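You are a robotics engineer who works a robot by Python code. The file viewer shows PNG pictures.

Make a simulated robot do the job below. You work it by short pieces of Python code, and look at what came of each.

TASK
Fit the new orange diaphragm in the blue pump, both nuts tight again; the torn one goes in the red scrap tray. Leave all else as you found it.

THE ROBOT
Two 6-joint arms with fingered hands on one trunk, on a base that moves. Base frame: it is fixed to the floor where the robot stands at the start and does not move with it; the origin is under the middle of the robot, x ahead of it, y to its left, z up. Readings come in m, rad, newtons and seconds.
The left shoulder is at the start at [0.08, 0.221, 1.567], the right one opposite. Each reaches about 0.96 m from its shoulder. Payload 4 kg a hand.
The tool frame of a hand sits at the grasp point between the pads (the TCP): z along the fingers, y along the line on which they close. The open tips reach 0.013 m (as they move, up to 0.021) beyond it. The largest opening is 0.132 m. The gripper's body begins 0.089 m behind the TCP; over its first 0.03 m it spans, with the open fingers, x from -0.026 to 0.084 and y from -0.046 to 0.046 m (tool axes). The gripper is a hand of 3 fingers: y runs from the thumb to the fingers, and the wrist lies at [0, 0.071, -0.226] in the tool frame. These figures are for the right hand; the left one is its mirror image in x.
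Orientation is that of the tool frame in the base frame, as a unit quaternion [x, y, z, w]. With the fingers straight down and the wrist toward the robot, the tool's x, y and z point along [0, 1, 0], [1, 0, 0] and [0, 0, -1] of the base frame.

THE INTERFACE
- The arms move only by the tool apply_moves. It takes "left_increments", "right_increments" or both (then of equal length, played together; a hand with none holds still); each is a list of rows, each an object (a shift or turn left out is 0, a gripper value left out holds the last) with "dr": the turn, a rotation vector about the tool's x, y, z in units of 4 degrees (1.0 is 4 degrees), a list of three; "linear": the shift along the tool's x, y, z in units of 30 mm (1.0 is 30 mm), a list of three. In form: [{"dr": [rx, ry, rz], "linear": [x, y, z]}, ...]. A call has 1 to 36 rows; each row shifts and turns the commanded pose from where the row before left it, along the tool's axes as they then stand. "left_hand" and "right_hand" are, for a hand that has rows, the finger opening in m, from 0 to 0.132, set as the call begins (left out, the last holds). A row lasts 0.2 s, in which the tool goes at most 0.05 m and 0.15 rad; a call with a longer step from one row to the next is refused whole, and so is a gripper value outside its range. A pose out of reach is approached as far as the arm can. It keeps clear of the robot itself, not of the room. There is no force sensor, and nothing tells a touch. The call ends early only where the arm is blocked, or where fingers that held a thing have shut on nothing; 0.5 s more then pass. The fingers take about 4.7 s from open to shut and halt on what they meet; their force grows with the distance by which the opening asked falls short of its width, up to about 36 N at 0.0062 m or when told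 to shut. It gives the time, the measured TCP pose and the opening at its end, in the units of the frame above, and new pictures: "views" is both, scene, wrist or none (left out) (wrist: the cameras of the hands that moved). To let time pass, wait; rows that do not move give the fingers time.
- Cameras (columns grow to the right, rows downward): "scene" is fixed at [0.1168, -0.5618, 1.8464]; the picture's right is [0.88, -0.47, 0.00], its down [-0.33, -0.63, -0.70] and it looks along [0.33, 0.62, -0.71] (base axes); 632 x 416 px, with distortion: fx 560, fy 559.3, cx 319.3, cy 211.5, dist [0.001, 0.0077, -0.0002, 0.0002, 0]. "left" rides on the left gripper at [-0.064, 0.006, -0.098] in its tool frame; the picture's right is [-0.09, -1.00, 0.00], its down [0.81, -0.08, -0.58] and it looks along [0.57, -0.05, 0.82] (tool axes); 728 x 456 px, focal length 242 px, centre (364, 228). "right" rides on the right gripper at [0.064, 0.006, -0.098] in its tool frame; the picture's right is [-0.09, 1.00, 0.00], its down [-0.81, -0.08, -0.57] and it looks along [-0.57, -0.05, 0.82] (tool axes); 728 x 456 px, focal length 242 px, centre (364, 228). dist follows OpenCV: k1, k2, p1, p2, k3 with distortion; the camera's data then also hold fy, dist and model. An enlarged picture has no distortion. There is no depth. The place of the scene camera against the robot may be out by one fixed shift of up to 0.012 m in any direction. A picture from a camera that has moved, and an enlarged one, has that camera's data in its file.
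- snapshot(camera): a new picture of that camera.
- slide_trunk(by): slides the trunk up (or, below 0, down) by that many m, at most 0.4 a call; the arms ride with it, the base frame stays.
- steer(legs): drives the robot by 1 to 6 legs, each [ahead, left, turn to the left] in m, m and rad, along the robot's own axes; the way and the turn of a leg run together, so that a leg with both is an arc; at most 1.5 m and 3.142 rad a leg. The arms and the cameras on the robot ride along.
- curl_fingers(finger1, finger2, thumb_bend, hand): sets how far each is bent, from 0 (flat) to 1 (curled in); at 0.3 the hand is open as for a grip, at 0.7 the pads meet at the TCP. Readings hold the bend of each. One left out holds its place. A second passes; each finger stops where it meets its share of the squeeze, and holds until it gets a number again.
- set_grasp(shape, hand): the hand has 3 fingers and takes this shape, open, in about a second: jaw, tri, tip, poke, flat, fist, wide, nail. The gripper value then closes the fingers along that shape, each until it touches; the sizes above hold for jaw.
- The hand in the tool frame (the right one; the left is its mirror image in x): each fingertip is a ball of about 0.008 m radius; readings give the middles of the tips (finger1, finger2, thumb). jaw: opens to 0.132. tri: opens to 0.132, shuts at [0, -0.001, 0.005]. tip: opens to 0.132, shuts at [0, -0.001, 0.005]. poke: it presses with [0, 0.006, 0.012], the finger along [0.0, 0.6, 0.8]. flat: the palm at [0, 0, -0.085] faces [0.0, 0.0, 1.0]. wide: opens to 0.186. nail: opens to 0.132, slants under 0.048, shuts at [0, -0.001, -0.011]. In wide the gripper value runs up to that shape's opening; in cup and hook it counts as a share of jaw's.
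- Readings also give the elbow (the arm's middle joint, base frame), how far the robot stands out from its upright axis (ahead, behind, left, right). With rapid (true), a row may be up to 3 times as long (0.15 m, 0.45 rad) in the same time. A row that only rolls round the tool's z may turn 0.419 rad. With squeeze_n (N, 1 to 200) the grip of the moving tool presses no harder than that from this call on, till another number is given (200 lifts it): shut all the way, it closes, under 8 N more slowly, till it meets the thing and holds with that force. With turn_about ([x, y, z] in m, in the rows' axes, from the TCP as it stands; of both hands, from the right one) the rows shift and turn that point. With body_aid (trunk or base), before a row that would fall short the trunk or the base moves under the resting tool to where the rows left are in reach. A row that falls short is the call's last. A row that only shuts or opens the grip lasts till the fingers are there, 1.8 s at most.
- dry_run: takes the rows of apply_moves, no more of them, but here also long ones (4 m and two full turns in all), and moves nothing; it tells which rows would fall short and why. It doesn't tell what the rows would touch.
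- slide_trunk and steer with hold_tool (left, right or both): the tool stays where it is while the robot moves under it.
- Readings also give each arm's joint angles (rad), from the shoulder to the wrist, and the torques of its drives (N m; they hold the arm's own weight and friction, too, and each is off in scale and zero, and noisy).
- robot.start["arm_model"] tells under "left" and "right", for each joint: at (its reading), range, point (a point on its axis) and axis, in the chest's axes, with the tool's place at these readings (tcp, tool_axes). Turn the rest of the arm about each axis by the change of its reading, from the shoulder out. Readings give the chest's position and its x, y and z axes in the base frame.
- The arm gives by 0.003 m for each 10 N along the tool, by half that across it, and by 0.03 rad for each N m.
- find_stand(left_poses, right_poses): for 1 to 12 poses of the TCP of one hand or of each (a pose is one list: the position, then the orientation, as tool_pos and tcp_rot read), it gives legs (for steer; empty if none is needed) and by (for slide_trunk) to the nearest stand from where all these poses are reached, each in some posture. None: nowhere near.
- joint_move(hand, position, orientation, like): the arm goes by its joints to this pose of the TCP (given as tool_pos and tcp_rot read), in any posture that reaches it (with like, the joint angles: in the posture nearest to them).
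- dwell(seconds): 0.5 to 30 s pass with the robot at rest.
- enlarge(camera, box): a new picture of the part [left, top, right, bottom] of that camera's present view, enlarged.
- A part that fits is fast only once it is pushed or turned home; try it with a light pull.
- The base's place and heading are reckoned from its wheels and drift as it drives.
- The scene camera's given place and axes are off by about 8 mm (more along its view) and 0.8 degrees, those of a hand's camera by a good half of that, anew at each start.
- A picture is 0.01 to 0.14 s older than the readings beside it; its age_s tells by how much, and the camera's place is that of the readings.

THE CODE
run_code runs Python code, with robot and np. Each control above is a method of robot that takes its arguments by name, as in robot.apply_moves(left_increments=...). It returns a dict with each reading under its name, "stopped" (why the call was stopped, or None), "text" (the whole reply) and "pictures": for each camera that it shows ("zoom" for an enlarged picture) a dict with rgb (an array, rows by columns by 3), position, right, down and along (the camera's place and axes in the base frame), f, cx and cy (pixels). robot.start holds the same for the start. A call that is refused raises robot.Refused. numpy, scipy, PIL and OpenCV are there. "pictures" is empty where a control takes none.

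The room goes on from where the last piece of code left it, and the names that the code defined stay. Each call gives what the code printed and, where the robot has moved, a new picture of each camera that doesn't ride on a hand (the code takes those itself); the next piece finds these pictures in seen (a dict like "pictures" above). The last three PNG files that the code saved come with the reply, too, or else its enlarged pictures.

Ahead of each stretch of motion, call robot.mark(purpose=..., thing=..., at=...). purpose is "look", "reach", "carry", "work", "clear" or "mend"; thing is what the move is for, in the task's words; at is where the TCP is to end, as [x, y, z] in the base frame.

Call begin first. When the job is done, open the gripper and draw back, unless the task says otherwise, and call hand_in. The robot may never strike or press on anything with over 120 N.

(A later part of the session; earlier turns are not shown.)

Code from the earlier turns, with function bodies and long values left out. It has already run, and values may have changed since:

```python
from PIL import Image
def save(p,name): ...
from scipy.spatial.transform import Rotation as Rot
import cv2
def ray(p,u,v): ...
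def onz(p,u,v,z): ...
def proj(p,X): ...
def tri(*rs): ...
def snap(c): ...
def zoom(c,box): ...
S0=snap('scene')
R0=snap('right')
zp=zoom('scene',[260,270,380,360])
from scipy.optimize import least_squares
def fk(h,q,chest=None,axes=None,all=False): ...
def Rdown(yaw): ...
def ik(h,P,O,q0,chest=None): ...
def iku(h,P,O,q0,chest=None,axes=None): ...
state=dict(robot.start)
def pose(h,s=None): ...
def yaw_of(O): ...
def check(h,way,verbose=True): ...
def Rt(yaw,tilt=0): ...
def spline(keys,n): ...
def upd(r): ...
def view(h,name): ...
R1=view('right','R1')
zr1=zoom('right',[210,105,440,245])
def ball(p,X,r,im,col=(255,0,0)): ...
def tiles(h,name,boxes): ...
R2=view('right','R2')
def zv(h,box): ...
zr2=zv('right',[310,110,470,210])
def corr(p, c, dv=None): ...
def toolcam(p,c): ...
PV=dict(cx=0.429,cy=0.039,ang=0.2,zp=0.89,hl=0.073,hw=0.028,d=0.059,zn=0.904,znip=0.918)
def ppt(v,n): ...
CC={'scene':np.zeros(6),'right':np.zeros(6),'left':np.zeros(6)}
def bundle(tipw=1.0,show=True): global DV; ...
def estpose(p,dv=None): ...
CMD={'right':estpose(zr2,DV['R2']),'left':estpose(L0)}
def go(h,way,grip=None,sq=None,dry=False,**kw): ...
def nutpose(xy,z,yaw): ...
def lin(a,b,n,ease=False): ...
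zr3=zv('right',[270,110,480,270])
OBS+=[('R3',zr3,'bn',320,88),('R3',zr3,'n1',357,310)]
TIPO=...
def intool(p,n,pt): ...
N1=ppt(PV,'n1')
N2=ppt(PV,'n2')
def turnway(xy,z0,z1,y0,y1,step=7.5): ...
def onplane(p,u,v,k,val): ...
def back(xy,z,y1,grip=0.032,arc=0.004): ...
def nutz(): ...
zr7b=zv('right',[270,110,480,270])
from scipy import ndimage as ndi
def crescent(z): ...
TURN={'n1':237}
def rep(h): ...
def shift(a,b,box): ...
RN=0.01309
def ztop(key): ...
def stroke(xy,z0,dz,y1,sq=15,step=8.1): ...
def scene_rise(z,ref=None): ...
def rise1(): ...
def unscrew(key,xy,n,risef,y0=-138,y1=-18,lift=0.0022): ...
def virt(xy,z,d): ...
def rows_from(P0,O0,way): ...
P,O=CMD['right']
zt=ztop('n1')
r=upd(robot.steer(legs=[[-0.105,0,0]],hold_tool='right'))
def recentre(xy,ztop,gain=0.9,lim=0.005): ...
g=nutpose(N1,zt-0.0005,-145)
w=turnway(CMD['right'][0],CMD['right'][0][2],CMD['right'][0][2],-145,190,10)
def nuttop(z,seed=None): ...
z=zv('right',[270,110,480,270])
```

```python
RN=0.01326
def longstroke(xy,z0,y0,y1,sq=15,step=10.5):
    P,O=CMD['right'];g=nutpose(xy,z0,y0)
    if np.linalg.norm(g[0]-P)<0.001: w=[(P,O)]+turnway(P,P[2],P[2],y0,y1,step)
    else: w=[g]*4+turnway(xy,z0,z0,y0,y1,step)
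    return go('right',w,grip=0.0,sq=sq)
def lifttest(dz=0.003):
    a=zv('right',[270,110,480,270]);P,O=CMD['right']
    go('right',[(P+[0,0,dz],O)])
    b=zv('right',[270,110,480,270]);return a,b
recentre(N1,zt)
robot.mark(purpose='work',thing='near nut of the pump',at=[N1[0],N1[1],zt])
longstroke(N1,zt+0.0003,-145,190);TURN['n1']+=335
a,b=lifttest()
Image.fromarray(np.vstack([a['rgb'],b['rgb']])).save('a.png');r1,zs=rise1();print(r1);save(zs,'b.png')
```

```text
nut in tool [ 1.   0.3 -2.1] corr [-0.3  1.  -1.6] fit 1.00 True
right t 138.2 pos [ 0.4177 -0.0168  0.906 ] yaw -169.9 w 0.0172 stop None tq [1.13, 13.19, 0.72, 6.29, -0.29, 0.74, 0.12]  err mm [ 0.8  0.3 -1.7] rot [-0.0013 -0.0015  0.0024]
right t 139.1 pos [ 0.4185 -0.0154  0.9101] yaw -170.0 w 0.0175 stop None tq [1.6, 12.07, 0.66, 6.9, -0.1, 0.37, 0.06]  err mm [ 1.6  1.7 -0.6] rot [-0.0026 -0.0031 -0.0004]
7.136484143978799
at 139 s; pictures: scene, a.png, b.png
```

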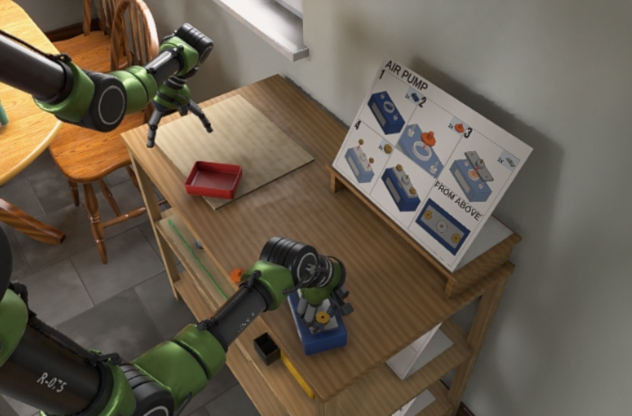

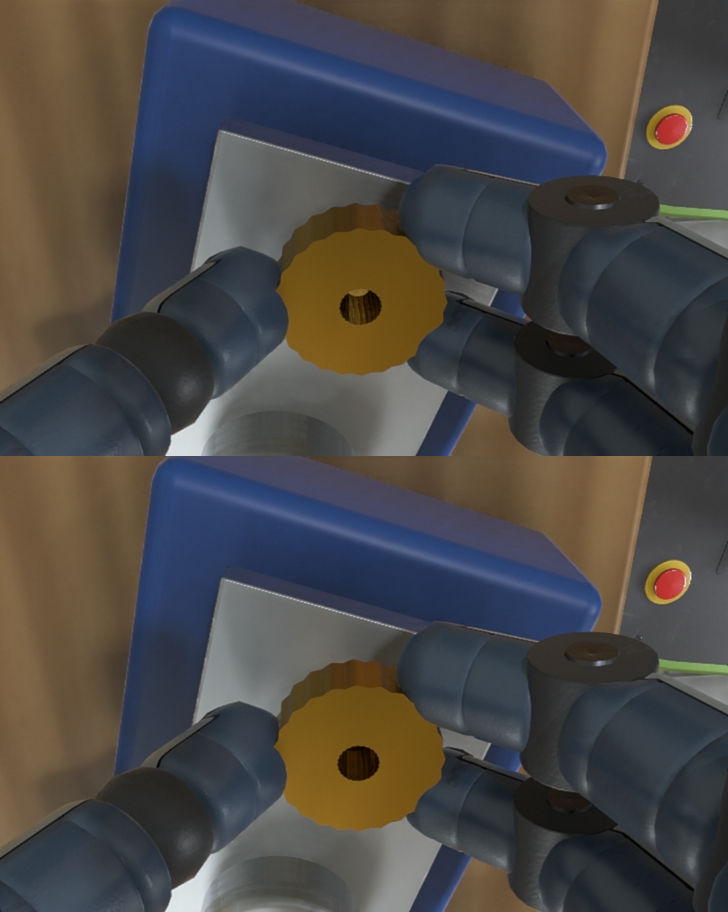

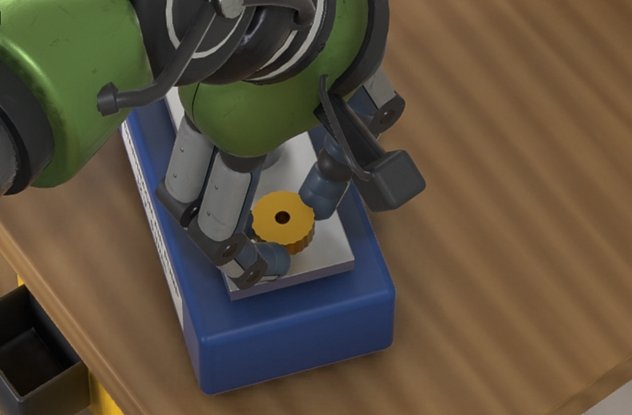

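```python
def ortho(p,z,xr,yr,res=0.001):
    xs=np.arange(*xr,res);ys=np.arange(*yr,res);X,Y=np.meshgrid(xs,ys)
    uv=proj(p,np.stack([X.ravel(),Y.ravel(),np.full(X.size,z)],1)).reshape(*X.shape,2).astype(np.float32)
    return cv2.remap(p['rgb'],uv[...,0]-0.5,uv[...,1]-0.5,cv2.INTER_LINEAR)
def hp(im):
    g=np.log(im.astype(np.float32).mean(2)+5);return cv2.GaussianBlur(g,(0,0),1.5)-cv2.GaussianBlur(g,(0,0),6)
zt_s=zv('scene',[320,230,430,350]);St=corr(zt_s,CC['scene'])
c1=corr(R1,CC['right'],DV['R1']);c2=corr(R2,CC['right'],DV['R2'])
for n,(A,B) in dict(r1r2=(c1,c2),sr1=(St,c1),sr2=(St,c2)).items():
    zs_=np.arange(0.805,0.845,0.001);sc_=[]
    for zz in zs_:
        a_=hp(ortho(A,zz,(0.505,0.57),(0.04,0.14)))[8:-8,8:-8];b_=hp(ortho(B,zz,(0.505,0.57),(0.04,0.14)))[8:-8,8:-8]
        sc_.append(np.corrcoef(a_.ravel(),b_.ravel())[0,1])
    print(n,zs_[np.argmax(sc_)].round(3),max(sc_))
sc=corr(zp,CC['scene']);av=np.array([np.sin(PV['ang']),np.cos(PV['ang']),0]);bv=np.array([av[1],-av[0],0]);C=np.array([PV['cx'],PV['cy'],0])
for zz in (0.815,0.82,0.825,0.83):
    X=onz(sc,345,371,zz)-C;Y=onz(corr(zr1,CC['right'],DV['R1']),400,68,zz)-C;F=onz(sc,222,322,zz)-C
    print(zz,'end',X@av,'back',Y@bv,'front',F@bv)
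print(tri(ray(corr(S0,CC['scene']),323,400),ray(corr(R0,CC['right'],DV['R0']),120,154),ray(c2,519,89)))
print(tri(ray(corr(S0,CC['scene']),346,345),ray(corr(R0,CC['right'],DV['R0']),160,51)))
```

```text
r1r2 0.824 0.4821628664448503
sr1 0.827 0.0344175460175398
sr2 0.844 0.20094017222800586
0.815 end -0.0761273120999958 back 0.04201731999460358 front -0.043735633640501835
0.82 end -0.07892364430879456 back 0.043050315828808985 front -0.04441272085189117
0.825 end -0.08171997651759305 back 0.04408331166301435 front -0.04508980806328042
0.83 end -0.08451630872639158 back 0.045116307497219774 front -0.045766895274669796
(array([ 0.3573, -0.1274,  0.8195]), [0.002080290088333093, 0.000993694331109334, 0.0011180568092036727])
(array([ 0.4539, -0.0504,  0.8298]), [4.449288079655621e-06, 4.449288079735495e-06])
at 139 s; pictures: 157_zoom.png
```

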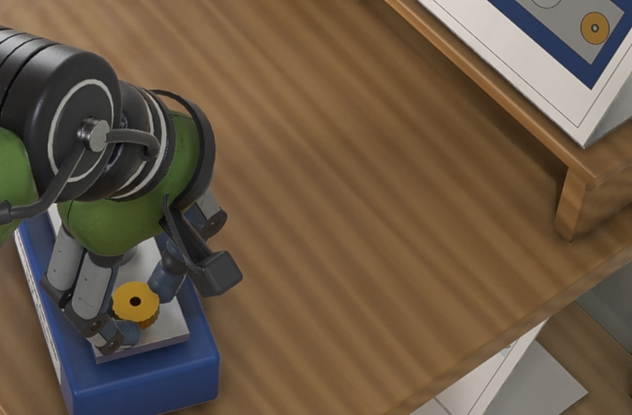

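```python
for dz in (-0.06,-0.07,-0.08,-0.09):
    qs=np.array([np.r_[iku('right',N2+[0,0,0.002],Rdown(y),[-0.5,0.3,0,1.2,0,-2,0],np.array(state['chest position'])+[0.002,0,dz])] for y in range(-10,61,10)])
    print(dz,qs[:,5].min().round(2),qs[:,3].min().round(2),qs[:,7].max().round(4))
H1=b
T=0.825;S1=np.array([0.55,-0.01])
P,O=CMD['right']
w=[(P+[0,0,0.006],O),(P+[0,0,0.014],O),(P+[0,0,0.024],O)]+spline([(0,*(P+[0,0,0.024]),190),(0.25,P[0]+0.015,P[1],0.943,190),(0.8,0.53,-0.011,0.943,190),(1,*S1,0.94,190)],7)
go('right',w,dry=True)
robot.mark(purpose='carry',thing='near nut of the pump',at=[*S1,T+0.014])
go('right',w)
v=view('right','R9');save(v,'a.png');zs9=zv('scene',[275,255,385,360]);save(zs9,'b.png')
```

```text
-0.06 -1.81 0.21 0.0128
-0.07 -1.83 0.21 0.0087
-0.08 -1.87 0.21 0.0048
-0.09 -1.94 0.21 0.0009
every row is in reach | max step 0.03 0.0
right t 141.6 pos [ 0.5515 -0.0098  0.9384] yaw -170.0 w 0.0175 stop None tq [0.72, 19.07, 0.02, 6.16, -0.19, 0.56, 0.11]  err mm [ 1.5  0.2 -1.6] rot [-0.0028 -0.0002 -0.0004]
at 142 s; pictures: scene, a.png, b.png
```

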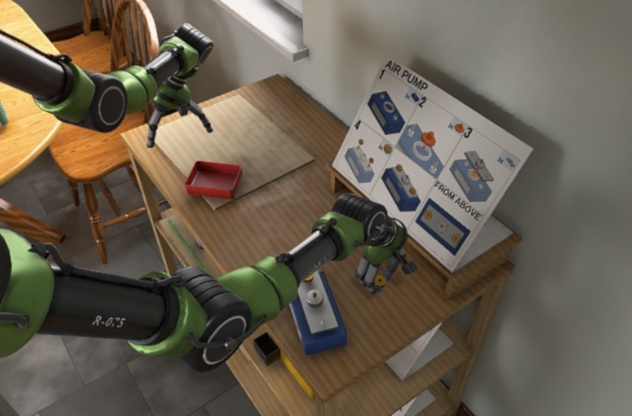

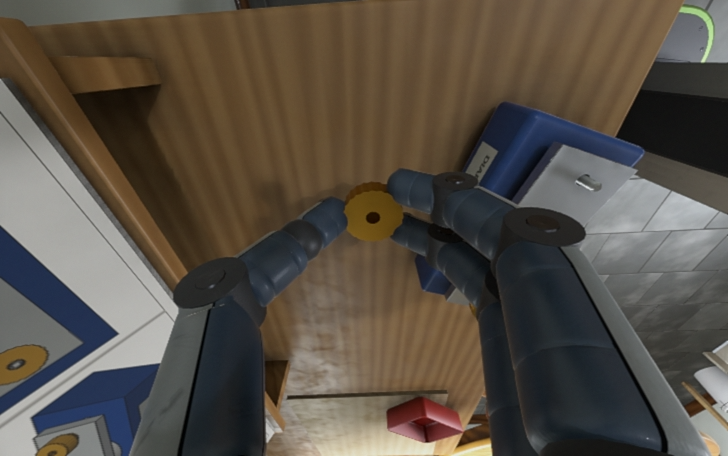

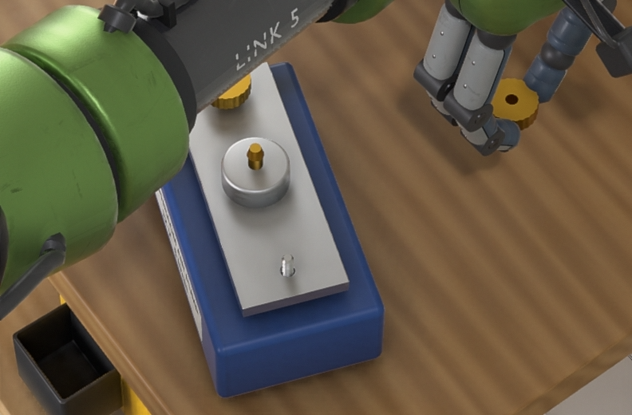

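```python
zr9=zv('right',[500,110,660,210]);save(zr9,'a.png')
for s in [(0.55,-0.01),(0.54,-0.025),(0.53,-0.04),(0.52,-0.055)]:
    w=lin(CMD['right'],nutpose(s,T+0.013,195),6);print(s,end=' ');go('right',w,dry=True);print(check('right',w,False)[-1].round(3))
c9=corr(v,CC['right']);c0=corr(R0,CC['right'],DV['R0'])
for n,(A,B,xr,yr) in dict(r2=(c9,c2,(0.485,0.545),(-0.09,-0.03)),r1=(c9,c1,(0.49,0.57),(-0.085,-0.03)),r0=(c9,c0,(0.49,0.62),(-0.082,-0.03))).items():
    zs_=np.arange(0.805,0.845,0.0005);sc_=[]
    for zz in zs_:
        a_=hp(ortho(A,zz,xr,yr))[6:-6,6:-6];b_=hp(ortho(B,zz,xr,yr))[6:-6,6:-6]
        sc_.append(np.corrcoef(a_.ravel(),b_.ravel())[0,1])
    print(n,zs_[np.argmax(sc_)].round(4),max(sc_))
```

```text
(0.55, -0.01) right hand would fall short: row 5, 6 (row 5: the arm is stretched; short by 0.01 m and 0.0 rad; the last pose is in reach with the trunk moved by -0.15 m; with body_aid the robot looks for a place from which the rows are in reach) | max step 0.017 0.015
[-0.363  0.715  0.     0.212 -0.288 -0.224 -2.783  0.014]
(0.54, -0.025) right hand would fall short: row 6 (row 6: the arm is stretched; short by 0.013 m and 0.017 rad; the last pose is in reach with the trunk moved by -0.1 m; with body_aid the robot looks for a place from which the rows are in reach) | max step 0.017 0.015
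[-0.343  0.705  0.     0.212 -0.236 -0.221 -2.85   0.004]
(0.53, -0.04) every row is in reach | max step 0.018 0.015
[-0.322  0.572  0.     0.464 -0.114 -0.341 -2.989  0.   ]
(0.52, -0.055) every row is in reach | max step 0.019 0.015
[-0.3    0.479  0.     0.63  -0.059 -0.412 -3.059  0.   ]
r2 0.8265 0.004634918801543605
r1 0.8435 0.1630087678254555
r0 0.8215 0.3331512484869488
at 142 s; pictures: scene, a.png
```

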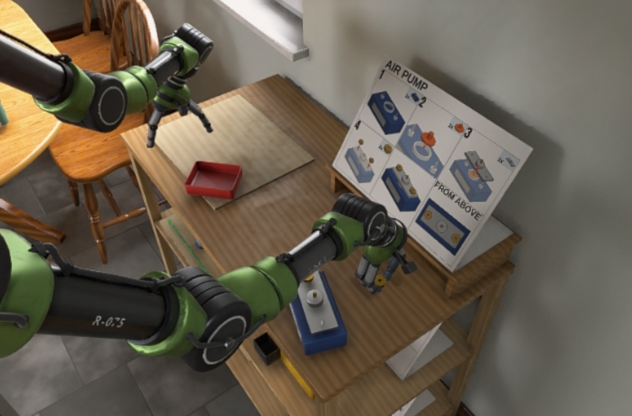

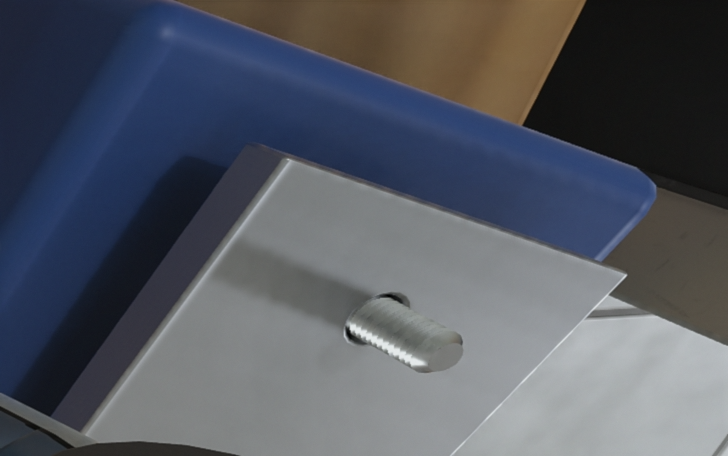

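```python
S1=np.array([0.525,-0.04])
robot.mark(purpose='carry',thing='near nut of the pump',at=[*S1,T+0.014])
P,O=CMD['right']
w=spline([(0,*P,190),(0.55,*S1,0.872,190),(0.85,*S1,0.846,190),(1,*S1,0.841,190)],7)
go('right',w)
zr10=zv('right',[270,110,480,270]);save(zr10,'a.png');v10=view('right','R10');save(v10,'b.png')
zs10=zv('scene',[335,285,415,355]);save(zs10,'c.png');print(state['chest position'])
```

```text
right t 143.7 pos [ 0.5253 -0.0385  0.8383] yaw -170.0 w 0.0175 stop None tq [0.73, 19.37, 0.29, 5.01, -0.21, 0.47, 0.07]  err mm [ 0.3  1.5 -2.7] rot [-0.0028 -0.0002 -0.0004]
[-0.1015, 0.0037, 1.5675]
at 144 s; pictures: scene, a.png, b.png, c.png
```

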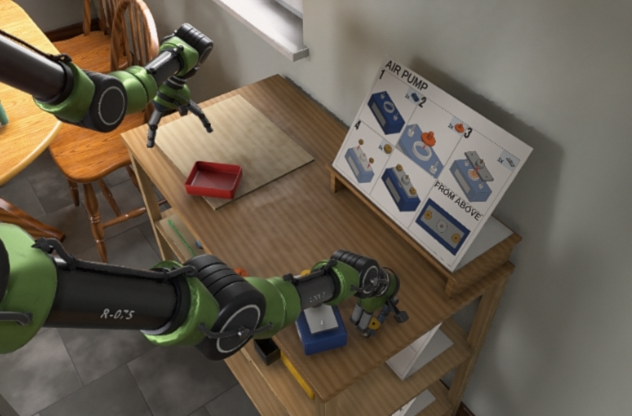

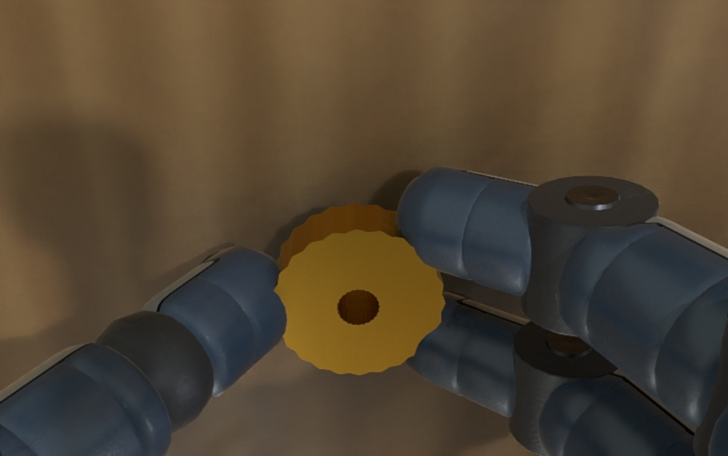

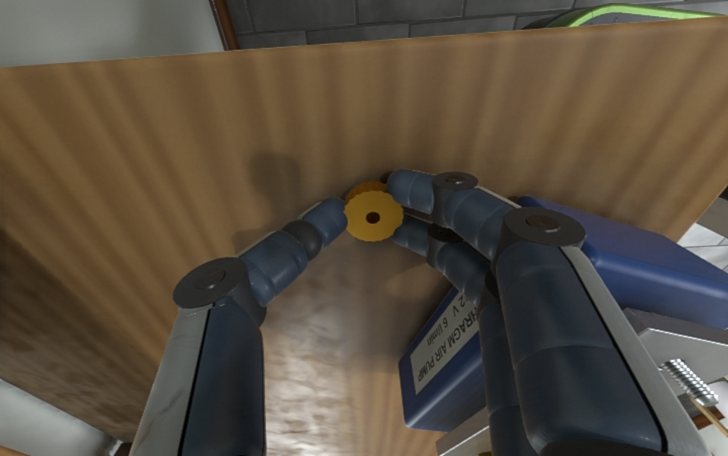

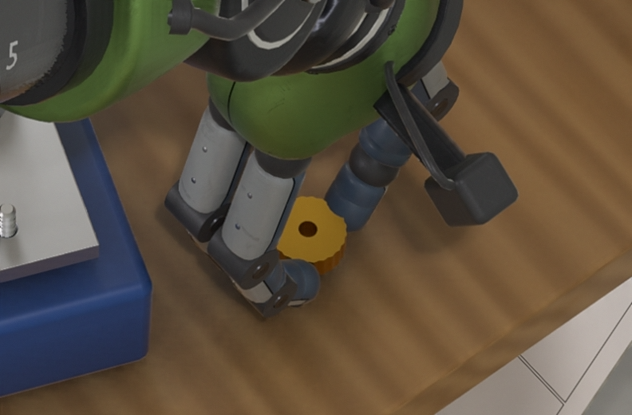

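```python
c10=corr(v10,CC['right']);print(estpose(v10)[0],estpose(v)[0])
for zz in (0.82,0.823,0.826):
    a_=hp(ortho(c9,zz,(0.475,0.64),(-0.075,-0.05),0.0005));b_=hp(ortho(c10,zz,(0.475,0.64),(-0.075,-0.05),0.0005))
    out=[]
    for lo,hi in [(10,110),(110,210),(210,310)]:
        cs=[np.corrcoef(a_[3:22,lo:hi].ravel(),b_[3:22,lo+s:hi+s].ravel())[0,1] for s in range(-9,10)]
        out.append(((np.argmax(cs)-9)*0.5,round(max(cs),2)))
    print(zz,out)
print(tri(ray(c10,405,427),ray(c1,247,124),ray(c9,416,258)))
print('label',tri(ray(c10,416,395),ray(corr(zr1,CC['right'],DV['R1']),165,89)),tri(ray(c10,410,355),ray(corr(zr1,CC['right'],DV['R1']),196,68)))
print('nut',tri(ray(corr(zs10,CC['scene']),308,229),ray(corr(zr10,CC['right']),358,307)))
Image.fromarray(np.vstack([ortho(c_,0.823,(0.4,0.7),(-0.13,0.0),0.0005) for c_ in (c9,c10,c0)])).save('a.png')
```

```text
[ 0.5251 -0.04    0.8382] [ 0.5515 -0.0107  0.9385]
0.82 [(np.float64(-1.0), np.float64(0.93)), (np.float64(-1.5), np.float64(0.96)), (np.float64(-1.5), np.float64(0.97))]
0.823 [(np.float64(-0.5), np.float64(0.93)), (np.float64(-2.5), np.float64(0.95)), (np.float64(-3.0), np.float64(0.96))]
0.826 [(np.float64(-0.5), np.float64(0.92)), (np.float64(-3.0), np.float64(0.93)), (np.float64(-4.5), np.float64(0.95))]
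(array([0.4964, 0.0806, 0.8757]), [0.005147932966249349, 0.007419537466895467, 0.011574100429028254])
label (array([0.4836, 0.0849, 0.8615]), [0.00031854331916127273, 0.000318543319161144]) (array([0.4834, 0.0854, 0.8342]), [0.00029921461663593753, 0.00029921461663592246])
nut (array([ 0.5252, -0.0415,  0.8437]), [0.0012438938602270051, 0.0012438938602271003])
at 144 s; pictures: a.png
```

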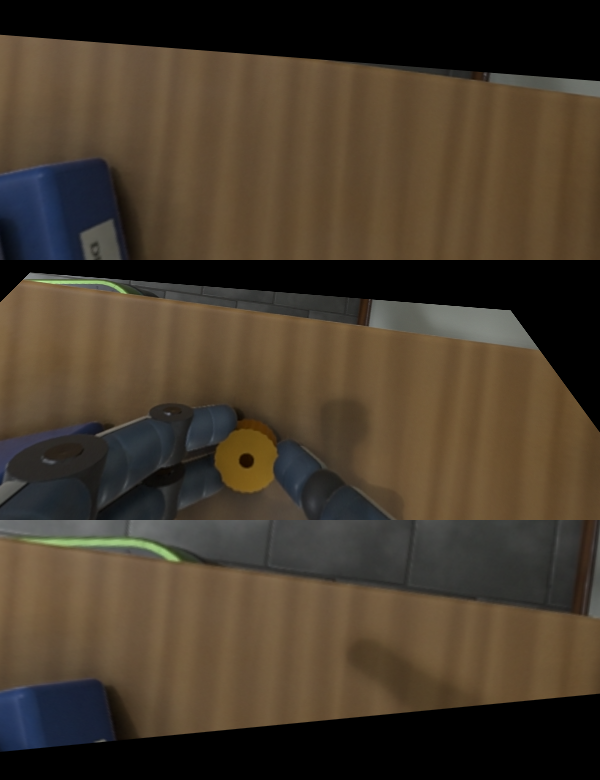

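```python
P,O=CMD['right'];go('right',[(P-[0,0,0.0035],O)])
zr11=zv('right',[270,110,480,270]);save(zr11,'a.png')
zs11=zv('scene',[335,285,415,355]);save(zs11,'c.png');print(state['chest position'],state['right_fingertips'])
print(shift(zs10,zs11,(270,190,355,280)))
```

```text
right t 145.0 pos [ 0.5263 -0.0392  0.8364] yaw -170.0 w 0.0173 stop None tq [1.12, 18.47, 0.31, 5.27, -0.05, 0.23, -0.03]  err mm [ 1.3  0.8 -1.1] rot [-0.0028 -0.0002 -0.0004]
[-0.1013, 0.0038, 1.5675] [[0.0123, 0.0167, 0.0049], [-0.0116, 0.0148, 0.0053], [0.0004, -0.0183, 0.0036]]
(0.9881193471988937, array([[ 1.    , -0.0041, -1.2089],
       [ 0.0041,  1.    ,  4.3688]], dtype=float32))
at 145 s; pictures: scene, a.png, c.png
```

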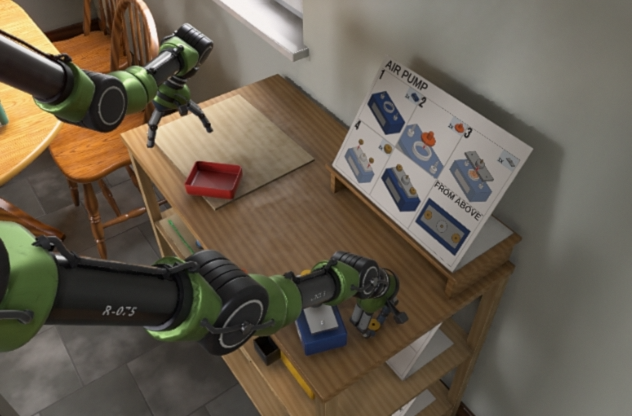

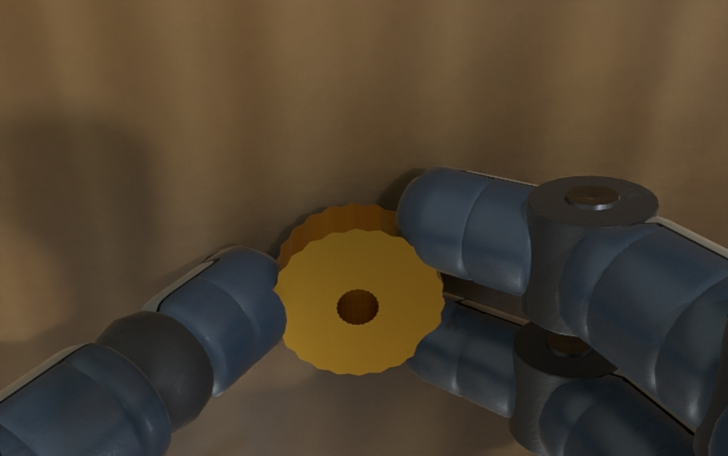

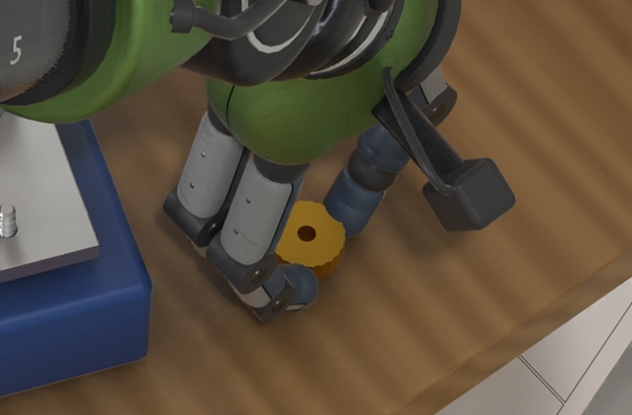

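```python
PUT1=CMD['right'];T=0.8225
P,O=CMD['right']
robot.mark(purpose='clear',thing='near nut of the pump',at=[P[0],P[1],P[2]+0.04])
go('right',[(P,O),(P+[0,0,0.008],O),(P+[0,0,0.022],O),(P+[0,0,0.04],O)],grip=0.036)
zr12=zv('right',[270,110,480,270]);save(zr12,'a.png')
X,_,fr=nuttop(zr12,proj(toolcam(zr12,CC['right']),np.array([0,-0.008,0.04])));Pe,Oe=estpose(zr12);NUT1=Pe+Oe@X;print(X,fr,NUT1)
vl=view('left','L0b');CMD['left']=estpose(vl)
P,O=CMD['right'];Pl,Ol=CMD['left']
n=18
wr=spline([(0,*P,190),(0.3,0.51,-0.08,0.915,185),(1,0.41,-0.2,0.925,168)],n)
wl=spline([(0,*Pl,0),(0.15,0.355,0.56,0.975,-20),(0.6,0.41,0.34,0.985,-85),(1,0.425,0.15,0.98,-140)],n)
go('right',wr,dry=True);go('left',wl,dry=True);check('left',wl);
```

```text
right t 147.6 pos [ 0.5258 -0.04    0.8774] yaw -169.9 w 0.0347 stop None tq [0.23, 16.97, 0.11, 6.53, -0.12, 0.47, 0.06]  err mm [ 0.8  0.  -0.1] rot [-0.0028 -0.0002  0.0012]
[-0.0001 -0.0005  0.0416] 0.9858356940509915 [ 0.5262 -0.0407  0.8361]
every row is in reach | max step 0.016 0.028
every row is in reach | max step 0.032 0.143
min [-0.295  0.079  0.     0.975 -0.704 -1.974 -2.116  0.   ] 
max [ 0.676  0.526  0.     1.635 -0.527 -1.329 -0.895  0.   ]
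at 148 s; pictures: scene, a.png
```

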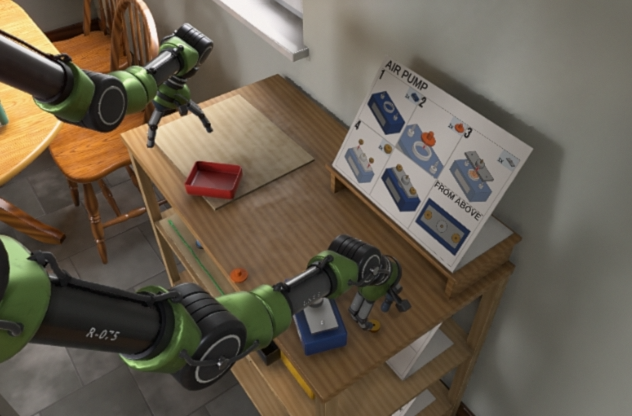

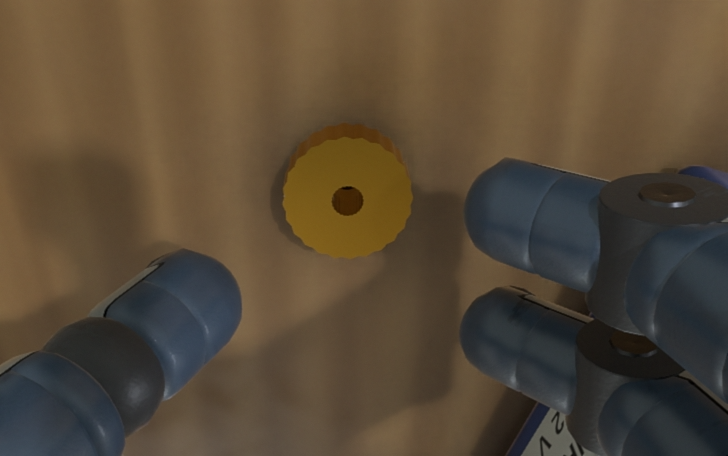

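```python
def go2(wl,wr,gl=None,gr=None,**kw):
    a=dict(left_increments=rows_from(*CMD['left'],wl),right_increments=rows_from(*CMD['right'],wr))
    if gl is not None: a['left_hand']=gl
    if gr is not None: a['right_hand']=gr
    r=upd(robot.apply_moves(**a,**kw))
    for h,way in (('left',wl),('right',wr)):
        CMD[h]=way[-1] if r['stopped'] is None else pose(h)
        rep(h); P,O=pose(h); print('  err mm',((P-way[-1][0])*1000).round(1),'rot',Rot.from_matrix(O@way[-1][1].T).as_rotvec().round(4))
    return r
robot.mark(purpose='reach',thing='far nut of the pump',at=[0.425,0.15,0.98])
go2(wl,wr,gl=0.06)
L1=view('left','L1');save(L1,'a.png')
zs13=zv('scene',[255,255,385,360]);save(zs13,'b.png')
```

```text
left t 152.7 pos [0.4218 0.1472 0.9801] yaw -139.9 w 0.0598 stop None tq [0.59, 8.9, -2.46, 7.42, -0.5, 0.32, 0.41]  err mm [-3.2 -2.8  0.1] rot [ 0.0001 -0.0045  0.0017]
right t 152.7 pos [ 0.4088 -0.201   0.9224] yaw 168.0 w 0.0347 stop None tq [0.72, 9.35, 0.24, 6.75, -0.23, 0.32, 0.08]  err mm [-1.2 -1.  -2.6] rot [ 0.0003  0.0028 -0.0003]
at 153 s; pictures: scene, a.png, b.png
```

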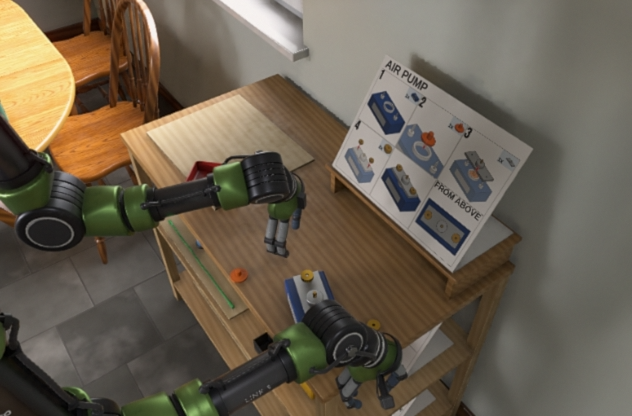

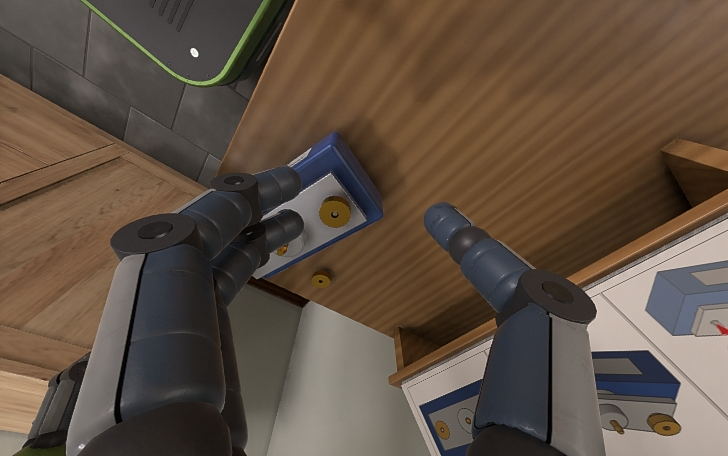

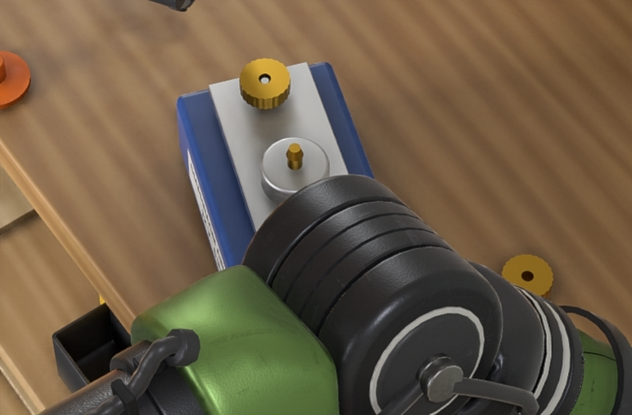

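```python
zl1=zv('left',[240,155,470,295]);save(zl1,'a.png')
CMD['left']=(estpose(L1)[0],CMD['left'][1])
Pl,Ol=CMD['left']
wl=spline([(0,*Pl,-140),(1,N2[0],N2[1],0.94,-195)],8)
go('left',wl,dry=True);check('left',wl)
robot.mark(purpose='reach',thing='far nut of the pump',at=[N2[0],N2[1],0.94])
go('left',wl,grip=0.036)
zl2=zv('left',[248,110,458,270]);save(zl2,'b.png')
```

```text
left hand would fall short: row 8 (row 8: joint 6 at its end (1 is at the shoulder); short by 0.005 m and 0.105 rad; no clear posture reaches the last pose from here; it does with the base 0.071 m ahead and 0.071 to the left; it does with the tool turned by [-0.227, -0.122, 0.0] rad about the base axes; with body_aid the robot looks for a place from which the rows are in reach) | max step 0.008 0.12
min [-0.292  0.059  0.     1.516 -0.542 -1.257 -3.146  0.   ] 
max [-0.258  0.081  0.     1.633  0.005 -0.9   -2.219  0.   ]
left t 154.8 pos [0.4392 0.1022 0.9426] yaw 170.5 w 0.0348 stop None tq [1.07, 9.17, -2.52, 7.2, -0.1, 0.69, 0.42]  err mm [-1.1  5.4  2.6] rot [ 0.0037 -0.0048  0.0961]
at 155 s; pictures: scene, a.png, b.png
```

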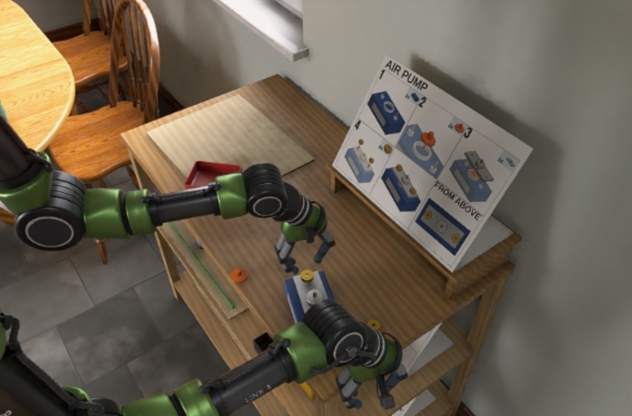

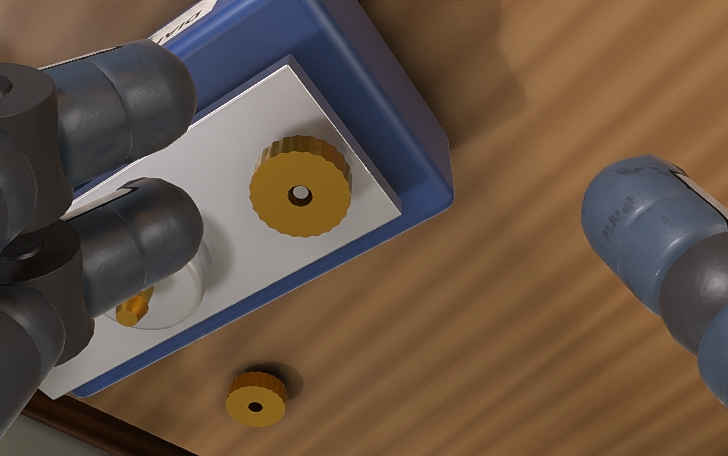

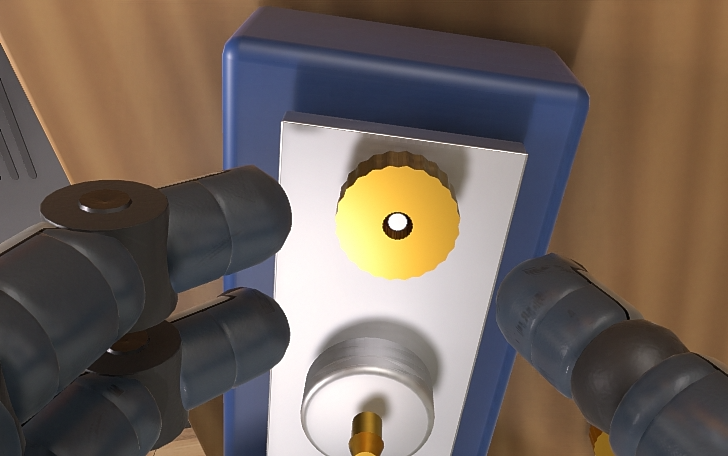

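```python
print(state['text'][:900])
print(robot.dry_run(left_increments=[{'linear':[0,0,0]}])['text'])
P,O=pose('left');print([P+O@np.array(t) for t in state['left_fingertips']]);P,O=CMD['left'];print([P+O@np.array(t) for t in state['left_fingertips']])
OBS+=[('S',zs13,'n2',265,78),('S',zs13,'ff',209,85),('S',zs13,'bf',306,62),
('L1',zl1,'ff',287,64),('L1',zl1,'bf',401,214),('L1',zl1,'bn',56,399),('L1',zl1,'n2',300,196),('L1',zl1,'nip',126,318),
('L2',zl2,'ff',281,121),('L2',zl2,'bf',528,154),('L2',zl2,'n2',398,225.5)]
TIPO+=[(zl1,zl1['tips'][0],[(196,95),(188,125)]),(zl1,zl1['tips'][1],[(203,228),(194,256)]),(zl1,zl1['tips'][2],[(581,210),(590,183),(588,235)]),
(zl2,zl2['tips'][0],[(291,215),(281,246)]),(zl2,zl2['tips'][1],[(290,333),(280,361)]),(zl2,zl2['tips'][2],[(496,308),(505,280),(503,334)])]
bundle()
print(intool(zl2,'L2','n2'),ppt(PV,'n2'),ppt(PV,'n1'))
```

```text
t: 154.8
left_tool_pos: [0.4392, 0.1022, 0.9426]
left_tcp_rot: [-0.646, 0.763, 0.0, 0.003]
left_grip_width: 0.0348
left_shape: jaw
left_bend: [0.59, 0.59, 0.6]
left_fingertips: [[-0.0119, 0.0262, 0.0045], [0.0122, 0.0259, 0.0049], [0.0, -0.0265, 0.0047]]
left_joint angles: [-0.271, 0.066, 0.0, 1.538, -0.091, -0.906, -3.009]
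left_joint torques: [1.07, 9.17, -2.52, 7.2, -0.1, 0.69, 0.42]
left_elbow: [0.0351, 0.2039, 1.1936]
left hand out of reach, approached as far as the arm can: row 8 (row 8: joint 6 at its end (1 is at the shoulder); short by 0.005 m and 0.105 rad)
right_tool_pos: [0.409, -0.2009, 0.9228]
right_tcp_rot: [-0.629, 0.777, 0.001, 0.0]
right_grip_width: 0.0347
right_shape: jaw
right_bend: [0.59, 0.59, 0.59]
right_fingertips: [[0.0124, 0.0257, 0.0049], [-0.0122, 0.0261, 0.0061], [0.0005, -0.0267, 0.0037]]
right_joint angles: [-0.098, -0.035, 0.0, 1.599, -0.248, -0.904, -2.749
every row is in reach
left fingertips at the last pose, as now bent (base frame): [[0.415, 0.118, 0.937], [0.411, 0.094, 0.937], [0.466, 0.097, 0.938]]
[array([0.4153, 0.1183, 0.9381]), array([0.4117, 0.0945, 0.9375]), array([0.4654, 0.0978, 0.938 ])]
[array([0.4181, 0.1151, 0.9355]), array([0.4122, 0.0917, 0.9351]), array([0.4659, 0.0899, 0.9353])]
{'cx': (np.float64(0.4283), np.float64(0.0004)), 'cy': (np.float64(0.04), np.float64(0.0004)), 'ang': (np.float64(0.2021), np.float64(0.003)), 'zp': (np.float64(0.889), np.float64(0.0008)), 'hl': (np.float64(0.0731), np.float64(0.0002)), 'hw': (np.float64(0.0278), np.float64(0.0001)), 'd': (np.float64(0.0583), np.float64(0.0002)), 'zn': (np.float64(0.9031), np.float64(0.0008)), 'znip': (np.float64(0.9173), np.float64(0.0008))}
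{'scene': array([-0.0008,  0.0014, -0.0009, -0.0048, -0.0028,  0.0014]), 'right': array([-0.0045, -0.0034,  0.0032,  0.0017,  0.0056,  0.001 ]), 'left': array([ 0.0007, -0.0006, -0.0008, -0.0025,  0.0044, -0.0044])}
[ 0.1  0.3  0.1 -0.7 -0.1  0.1 -0.4  0.1 -0.9 -0.   0.6 -0.5  0.2 -0.1
  0.2  0.1 -0.6  0.4  0.4  0.3 -0.   0.5  0.5 -0.5 -0.2  0.3 -0.3 -0.4
  0.6 -0.5 -0.2  0.2  0.5  0.1 -0.   0.2 -0.3 -0.2  0.8  0.3 -0.   0.5
  0.2 -0.1 -0.9 -0.2  0.1 -0.5  1.   0.5  0.2  0.3 -0.3 -0.2 -0.3  0.1]
[-0.1  0.3 -0.6 -0.5  0.4  0.4  0.1 -0.9 -1.3 -0.9 -0.1 -0.2 -0.6  0.8
  1.1 -0.3  0.3  0.1  0.6 -0.6 -0.5 -0.5  0.6 -0.3  0.7  0.3  0.6  1.
  0.7  0.6  0.  -0.1 -0.5  0.7]
[-0.1  0.2 -0.1 -0.4 -0.2  0.1 -1.5 -1.1  1.1  0.3  0.9  0.2  0.2 -0.2
 -0.3 -0.4  0.7 -0.7  1.   0.4  0.1  0.  -0.5  0.3 -0.9 -0.3 -0.1 -0.1
  0.5 -0.1  0.5  0.2 -0.5  0.1 -0.6 -0.2  0.5 -0.7  0.1  0.1 -0.5  0.6
  0.   0.3  0.  -0.1 -0.  -0.5 -1.1  0.1  0.4  0.1  0.4  0.2]
(array([ 0.0044, -0.0018,  0.04  ]), array([0.4388, 0.1016, 0.9431])) [0.44   0.0971 0.9031] [ 0.4166 -0.017   0.9031]
at 155 s; pictures: scene
```

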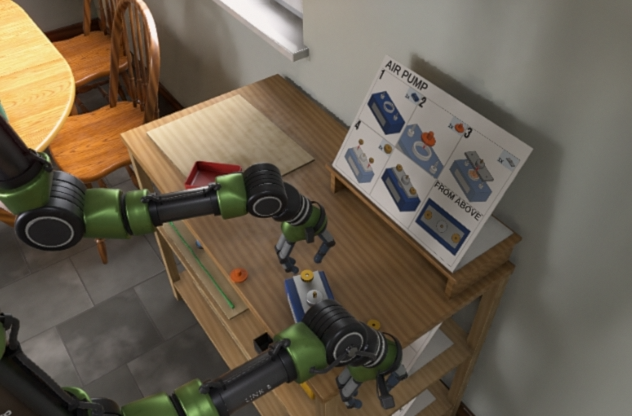

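```python
N2=ppt(PV,'n2');N1=ppt(PV,'n1')
CMD['left']=estpose(zl2,DV['L2'])
_go=go
def go(h,way,grip=None,sq=None,dry=False,**kw):
    if not dry:
        t=robot.dry_run(**{h+'_increments':rows_from(*CMD[h],way)})['text']
        if not t.startswith('every row'): raise RuntimeError(t)
    r=_go(h,way,grip,sq,dry,**kw)
    if r and ('out of reach' in r['text'] or r['stopped']):
        CMD[h]=pose(h); raise RuntimeError(r['text'])
    return r
BOX={'right':[270,110,480,270],'left':[248,110,458,270]}
def recentre(h,xy,ztop,gain=0.9,lim=0.005):
    P,O=CMD[h];z=zv(h,BOX[h])
    X,rad,fr=nuttop(z,proj(toolcam(z,CC[h]),np.array([0,-0.008,P[2]-ztop])))
    Pt=np.array([xy[0],xy[1],ztop])-O@X;d=Pt-P
    ok=fr>0.75 and np.linalg.norm(d)<lim
    print('   nut in tool',(X*1000).round(1),'corr',(d*1000).round(1),'fit %.2f'%fr,ok)
    if ok: CMD[h]=(P+gain*d,O)
    return ok,z
g=nutpose(N2,0.9035,-183)
robot.mark(purpose='reach',thing='far nut of the pump',at=g[0].tolist())
P,O=CMD['left']
go('left',[(np.array([(P[0]+N2[0])/2,(P[1]+N2[1])/2,0.937]),Rdown(-186)),nutpose(N2,0.928,-183),nutpose(N2,0.917,-183),nutpose(N2,0.908,-183),g])
ok,zl3=recentre('left',N2,0.9031);save(zl3,'a.png')
P=CMD['left'][0];w=turnway(P,P[2],P[2],-183,155,10.5);go('left',w,dry=True);check('left',w);
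zs14=zv('scene',[270,240,350,320]);save(zs14,'b.png')
```

```text
left t 156.4 pos [0.4394 0.0975 0.9035] yaw 177.0 w 0.0348 stop None tq [1.22, 10.26, -2.4, 7.1, -0.21, 0.66, 0.4]  err mm [-0.6  0.4  0. ] rot [ 0.0042 -0.0015  0.    ]
   nut in tool [ 0.4 -0.1  1.8] corr [-0.1  0.4  1.4] fit 0.65 False
every row is in reach | max step 0.0 0.179
min [-0.407  0.096  0.     0.65  -0.704 -1.938 -2.538  0.   ] 
max [-0.112  0.59   0.     1.387  0.706 -0.805  2.854  0.   ]
at 156 s; pictures: scene, a.png, b.png
```

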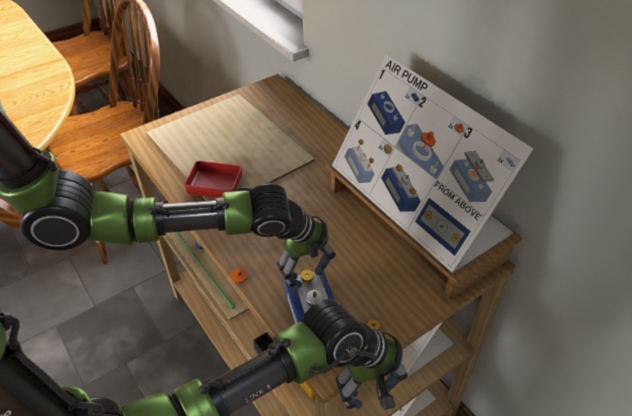

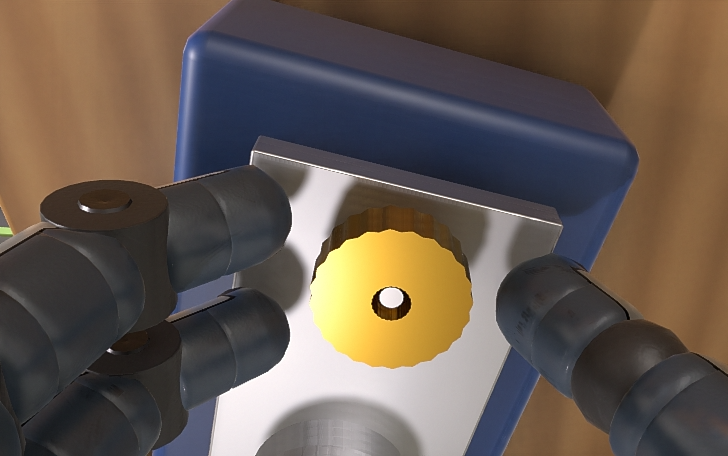

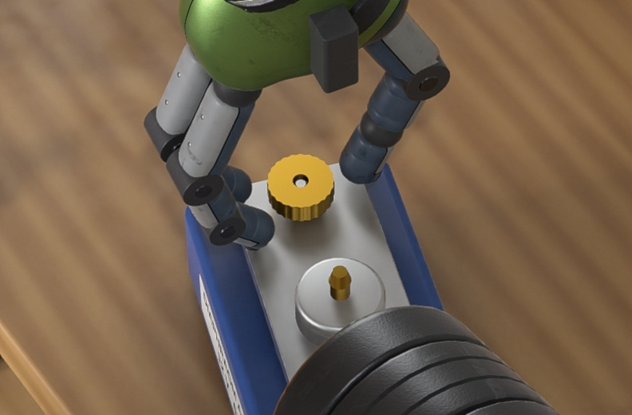

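```python
OBS+=[('L3',zl3,'ff',252,150),('L3',zl3,'bf',563,226),('L3',zl3,'n2',392,304)]
bundle(show=False);print(intool(zl3,'L3','n2'),CC)
def nutedge(z,X0,RE=0.01335):
    tc=toolcam(z,CC[z['h']]);im=cv2.GaussianBlur(z['rgb'].astype(np.float32),(0,0),0.8)
    c=np.array(X0,float)
    for it in range(3):
        th=np.linspace(0,2*np.pi,192,endpoint=False);rr=np.arange(0.0085 if it==0 else 0.011,0.018,0.00005)
        X=np.stack([c[0]+np.outer(np.cos(th),rr),c[1]+np.outer(np.sin(th),rr),np.full((len(th),len(rr)),c[2])],-1)
        uv=proj(tc,X.reshape(-1,3)).reshape(len(th),len(rr),2).astype(np.float32)
        pr=cv2.remap(im,uv[...,0],uv[...,1],cv2.INTER_CUBIC)
        gm=np.linalg.norm(pr[:,6:]-pr[:,:-6],axis=2);pts=[]
        for i in range(len(th)):
            j=np.nonzero(gm[i]>max(12,0.35*gm[i].max()))[0]
            if len(j)==0: continue
            j=j[0]+np.argmax(gm[i,j[0]:j[0]+12]);pts.append(X[i,j+3,:2])
        pts=np.array(pts)
        s=least_squares(lambda x:np.linalg.norm(pts-x[:2],axis=1)-x[2],[c[0],c[1],RE],loss='cauchy',f_scale=0.0005,x_scale=0.001)
        c=tc['position']+(np.array([s.x[0],s.x[1],c[2]])-tc['position'])*RE/s.x[2]
    return c,s.x[2],np.sum(np.abs(s.fun)<0.0004)/len(th)
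for z_,n_,pt,z0 in [(zr3,'R3','n1',0),(zr2,'R2','n1',0.04),(zl2,'L2','n2',0.04),(zl3,'L3','n2',0)]:
    print(nutedge(z_,[0,0,z0]),intool(z_,n_,pt)[0])
```

```text
(array([-0.0004,  0.    ,  0.0004]), array([0.4399, 0.0968, 0.9034])) {'scene': array([-0.001 ,  0.0011, -0.0005, -0.0047, -0.0027,  0.0014]), 'right': array([-0.0045, -0.0035,  0.0032,  0.0015,  0.0058,  0.0011]), 'left': array([ 0.0008, -0.0006, -0.0008, -0.0031,  0.0036, -0.0051])}
(array([ 0.0002,  0.0003, -0.0018]), np.float64(0.013349269976843887), np.float64(0.8854166666666666)) [-0.0008  0.0004  0.0001]
(array([-0.001 , -0.0005,  0.0396]), np.float64(0.013349804308263163), np.float64(0.9947916666666666)) [-0.0018 -0.0005  0.042 ]
(array([ 0.0033, -0.0013,  0.0375]), np.float64(0.013344993638628155), np.float64(0.9895833333333334)) [ 0.0044 -0.0018  0.0401]
(array([-0.0016,  0.0002, -0.0016]), np.float64(0.013349596466591536), np.float64(0.9635416666666666)) [-0.0004  0.      0.0004]
at 156 s; pictures: none, as the robot has not moved
```

```python
RE=0.01363
def recentre(h,xy,ztop,gain=0.9,lim=0.005):
    P,O=CMD[h];z=zv(h,BOX[h])
    X,rad,fr=nutedge(z,O.T@(np.array([xy[0],xy[1],ztop])-P),RE)
    Pt=np.array([xy[0],xy[1],ztop])-O@X;d=Pt-P
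    ok=fr>0.7 and np.linalg.norm(d)<lim
    print('   nut in tool',(X*1000).round(1),'corr',(d*1000).round(1),'fit %.2f'%fr,ok)
    if ok: CMD[h]=(P+gain*d,O)
    return ok,z
def longstroke(h,xy,z0,y0,y1,sq=15,soft=False):
    P,O=CMD[h];g=nutpose(xy,z0,y0)
    if np.linalg.norm(g[0]-P)<0.001: w=[(P,O)];c=P
    else: w=[g]*5;c=g[0]
    sg=np.sign(y1-y0)
    if soft: w+=[nutpose(c,c[2],y0+sg*d) for d in (4,10,18)];y0+=sg*18
    n=min(36-len(w),int(np.ceil(abs(y1-y0)/10.5)))
    w+=[nutpose(c,c[2],y) for y in np.linspace(y0,y1,n+1)[1:]]
    return go(h,w,grip=0.0,sq=sq)
def longback(h,xy,z,y0,y1,grip=0.034,up=0.017):
    P,O=CMD[h];sg=np.sign(y1-y0);zz=z+up
    w=[(P,O),nutpose(xy,(P[2]+zz)/2+0.002,y0+sg*4),nutpose(xy,zz,y0+sg*12)]
    a,b=y0+sg*12,y1-sg*8;n=int(np.ceil(abs(b-a)/18))
    s=np.linspace(0,1,n+1)[1:];s=0.65*s+0.35*(1-np.cos(np.pi*s))/2
    w+=[nutpose(xy,zz,a+(b-a)*t) for t in s]
    w+=[nutpose(xy,z+up*0.75,y1-sg*2),nutpose(xy,z+up*0.35,y1),nutpose(xy,z,y1)]
    return go(h,w,grip=grip)
recentre('left',N2,0.9031)
TURN['n2']=0
robot.mark(purpose='work',thing='far nut of the pump',at=N2.tolist())
longstroke('left',N2,0.9031,-183,155,sq=28,soft=True);TURN['n2']+=338
zl4=zv('left',BOX['left']);save(zl4,'a.png');zs15=zv('scene',[270,240,350,320]);save(zs15,'b.png')
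```

```text
nut in tool [-0.3  0.   0.5] corr [ 0.  -0.3  0.1] fit 1.00 True
left t 164.9 pos [0.4414 0.0961 0.9026] yaw 154.7 w 0.0204 stop None tq [-0.35, 7.88, -2.22, 7.23, 0.25, 0.16, 0.67]  err mm [ 1.3 -0.7 -1. ] rot [ 0.0032 -0.0051 -0.0056]
at 165 s; pictures: scene, a.png, b.png
```

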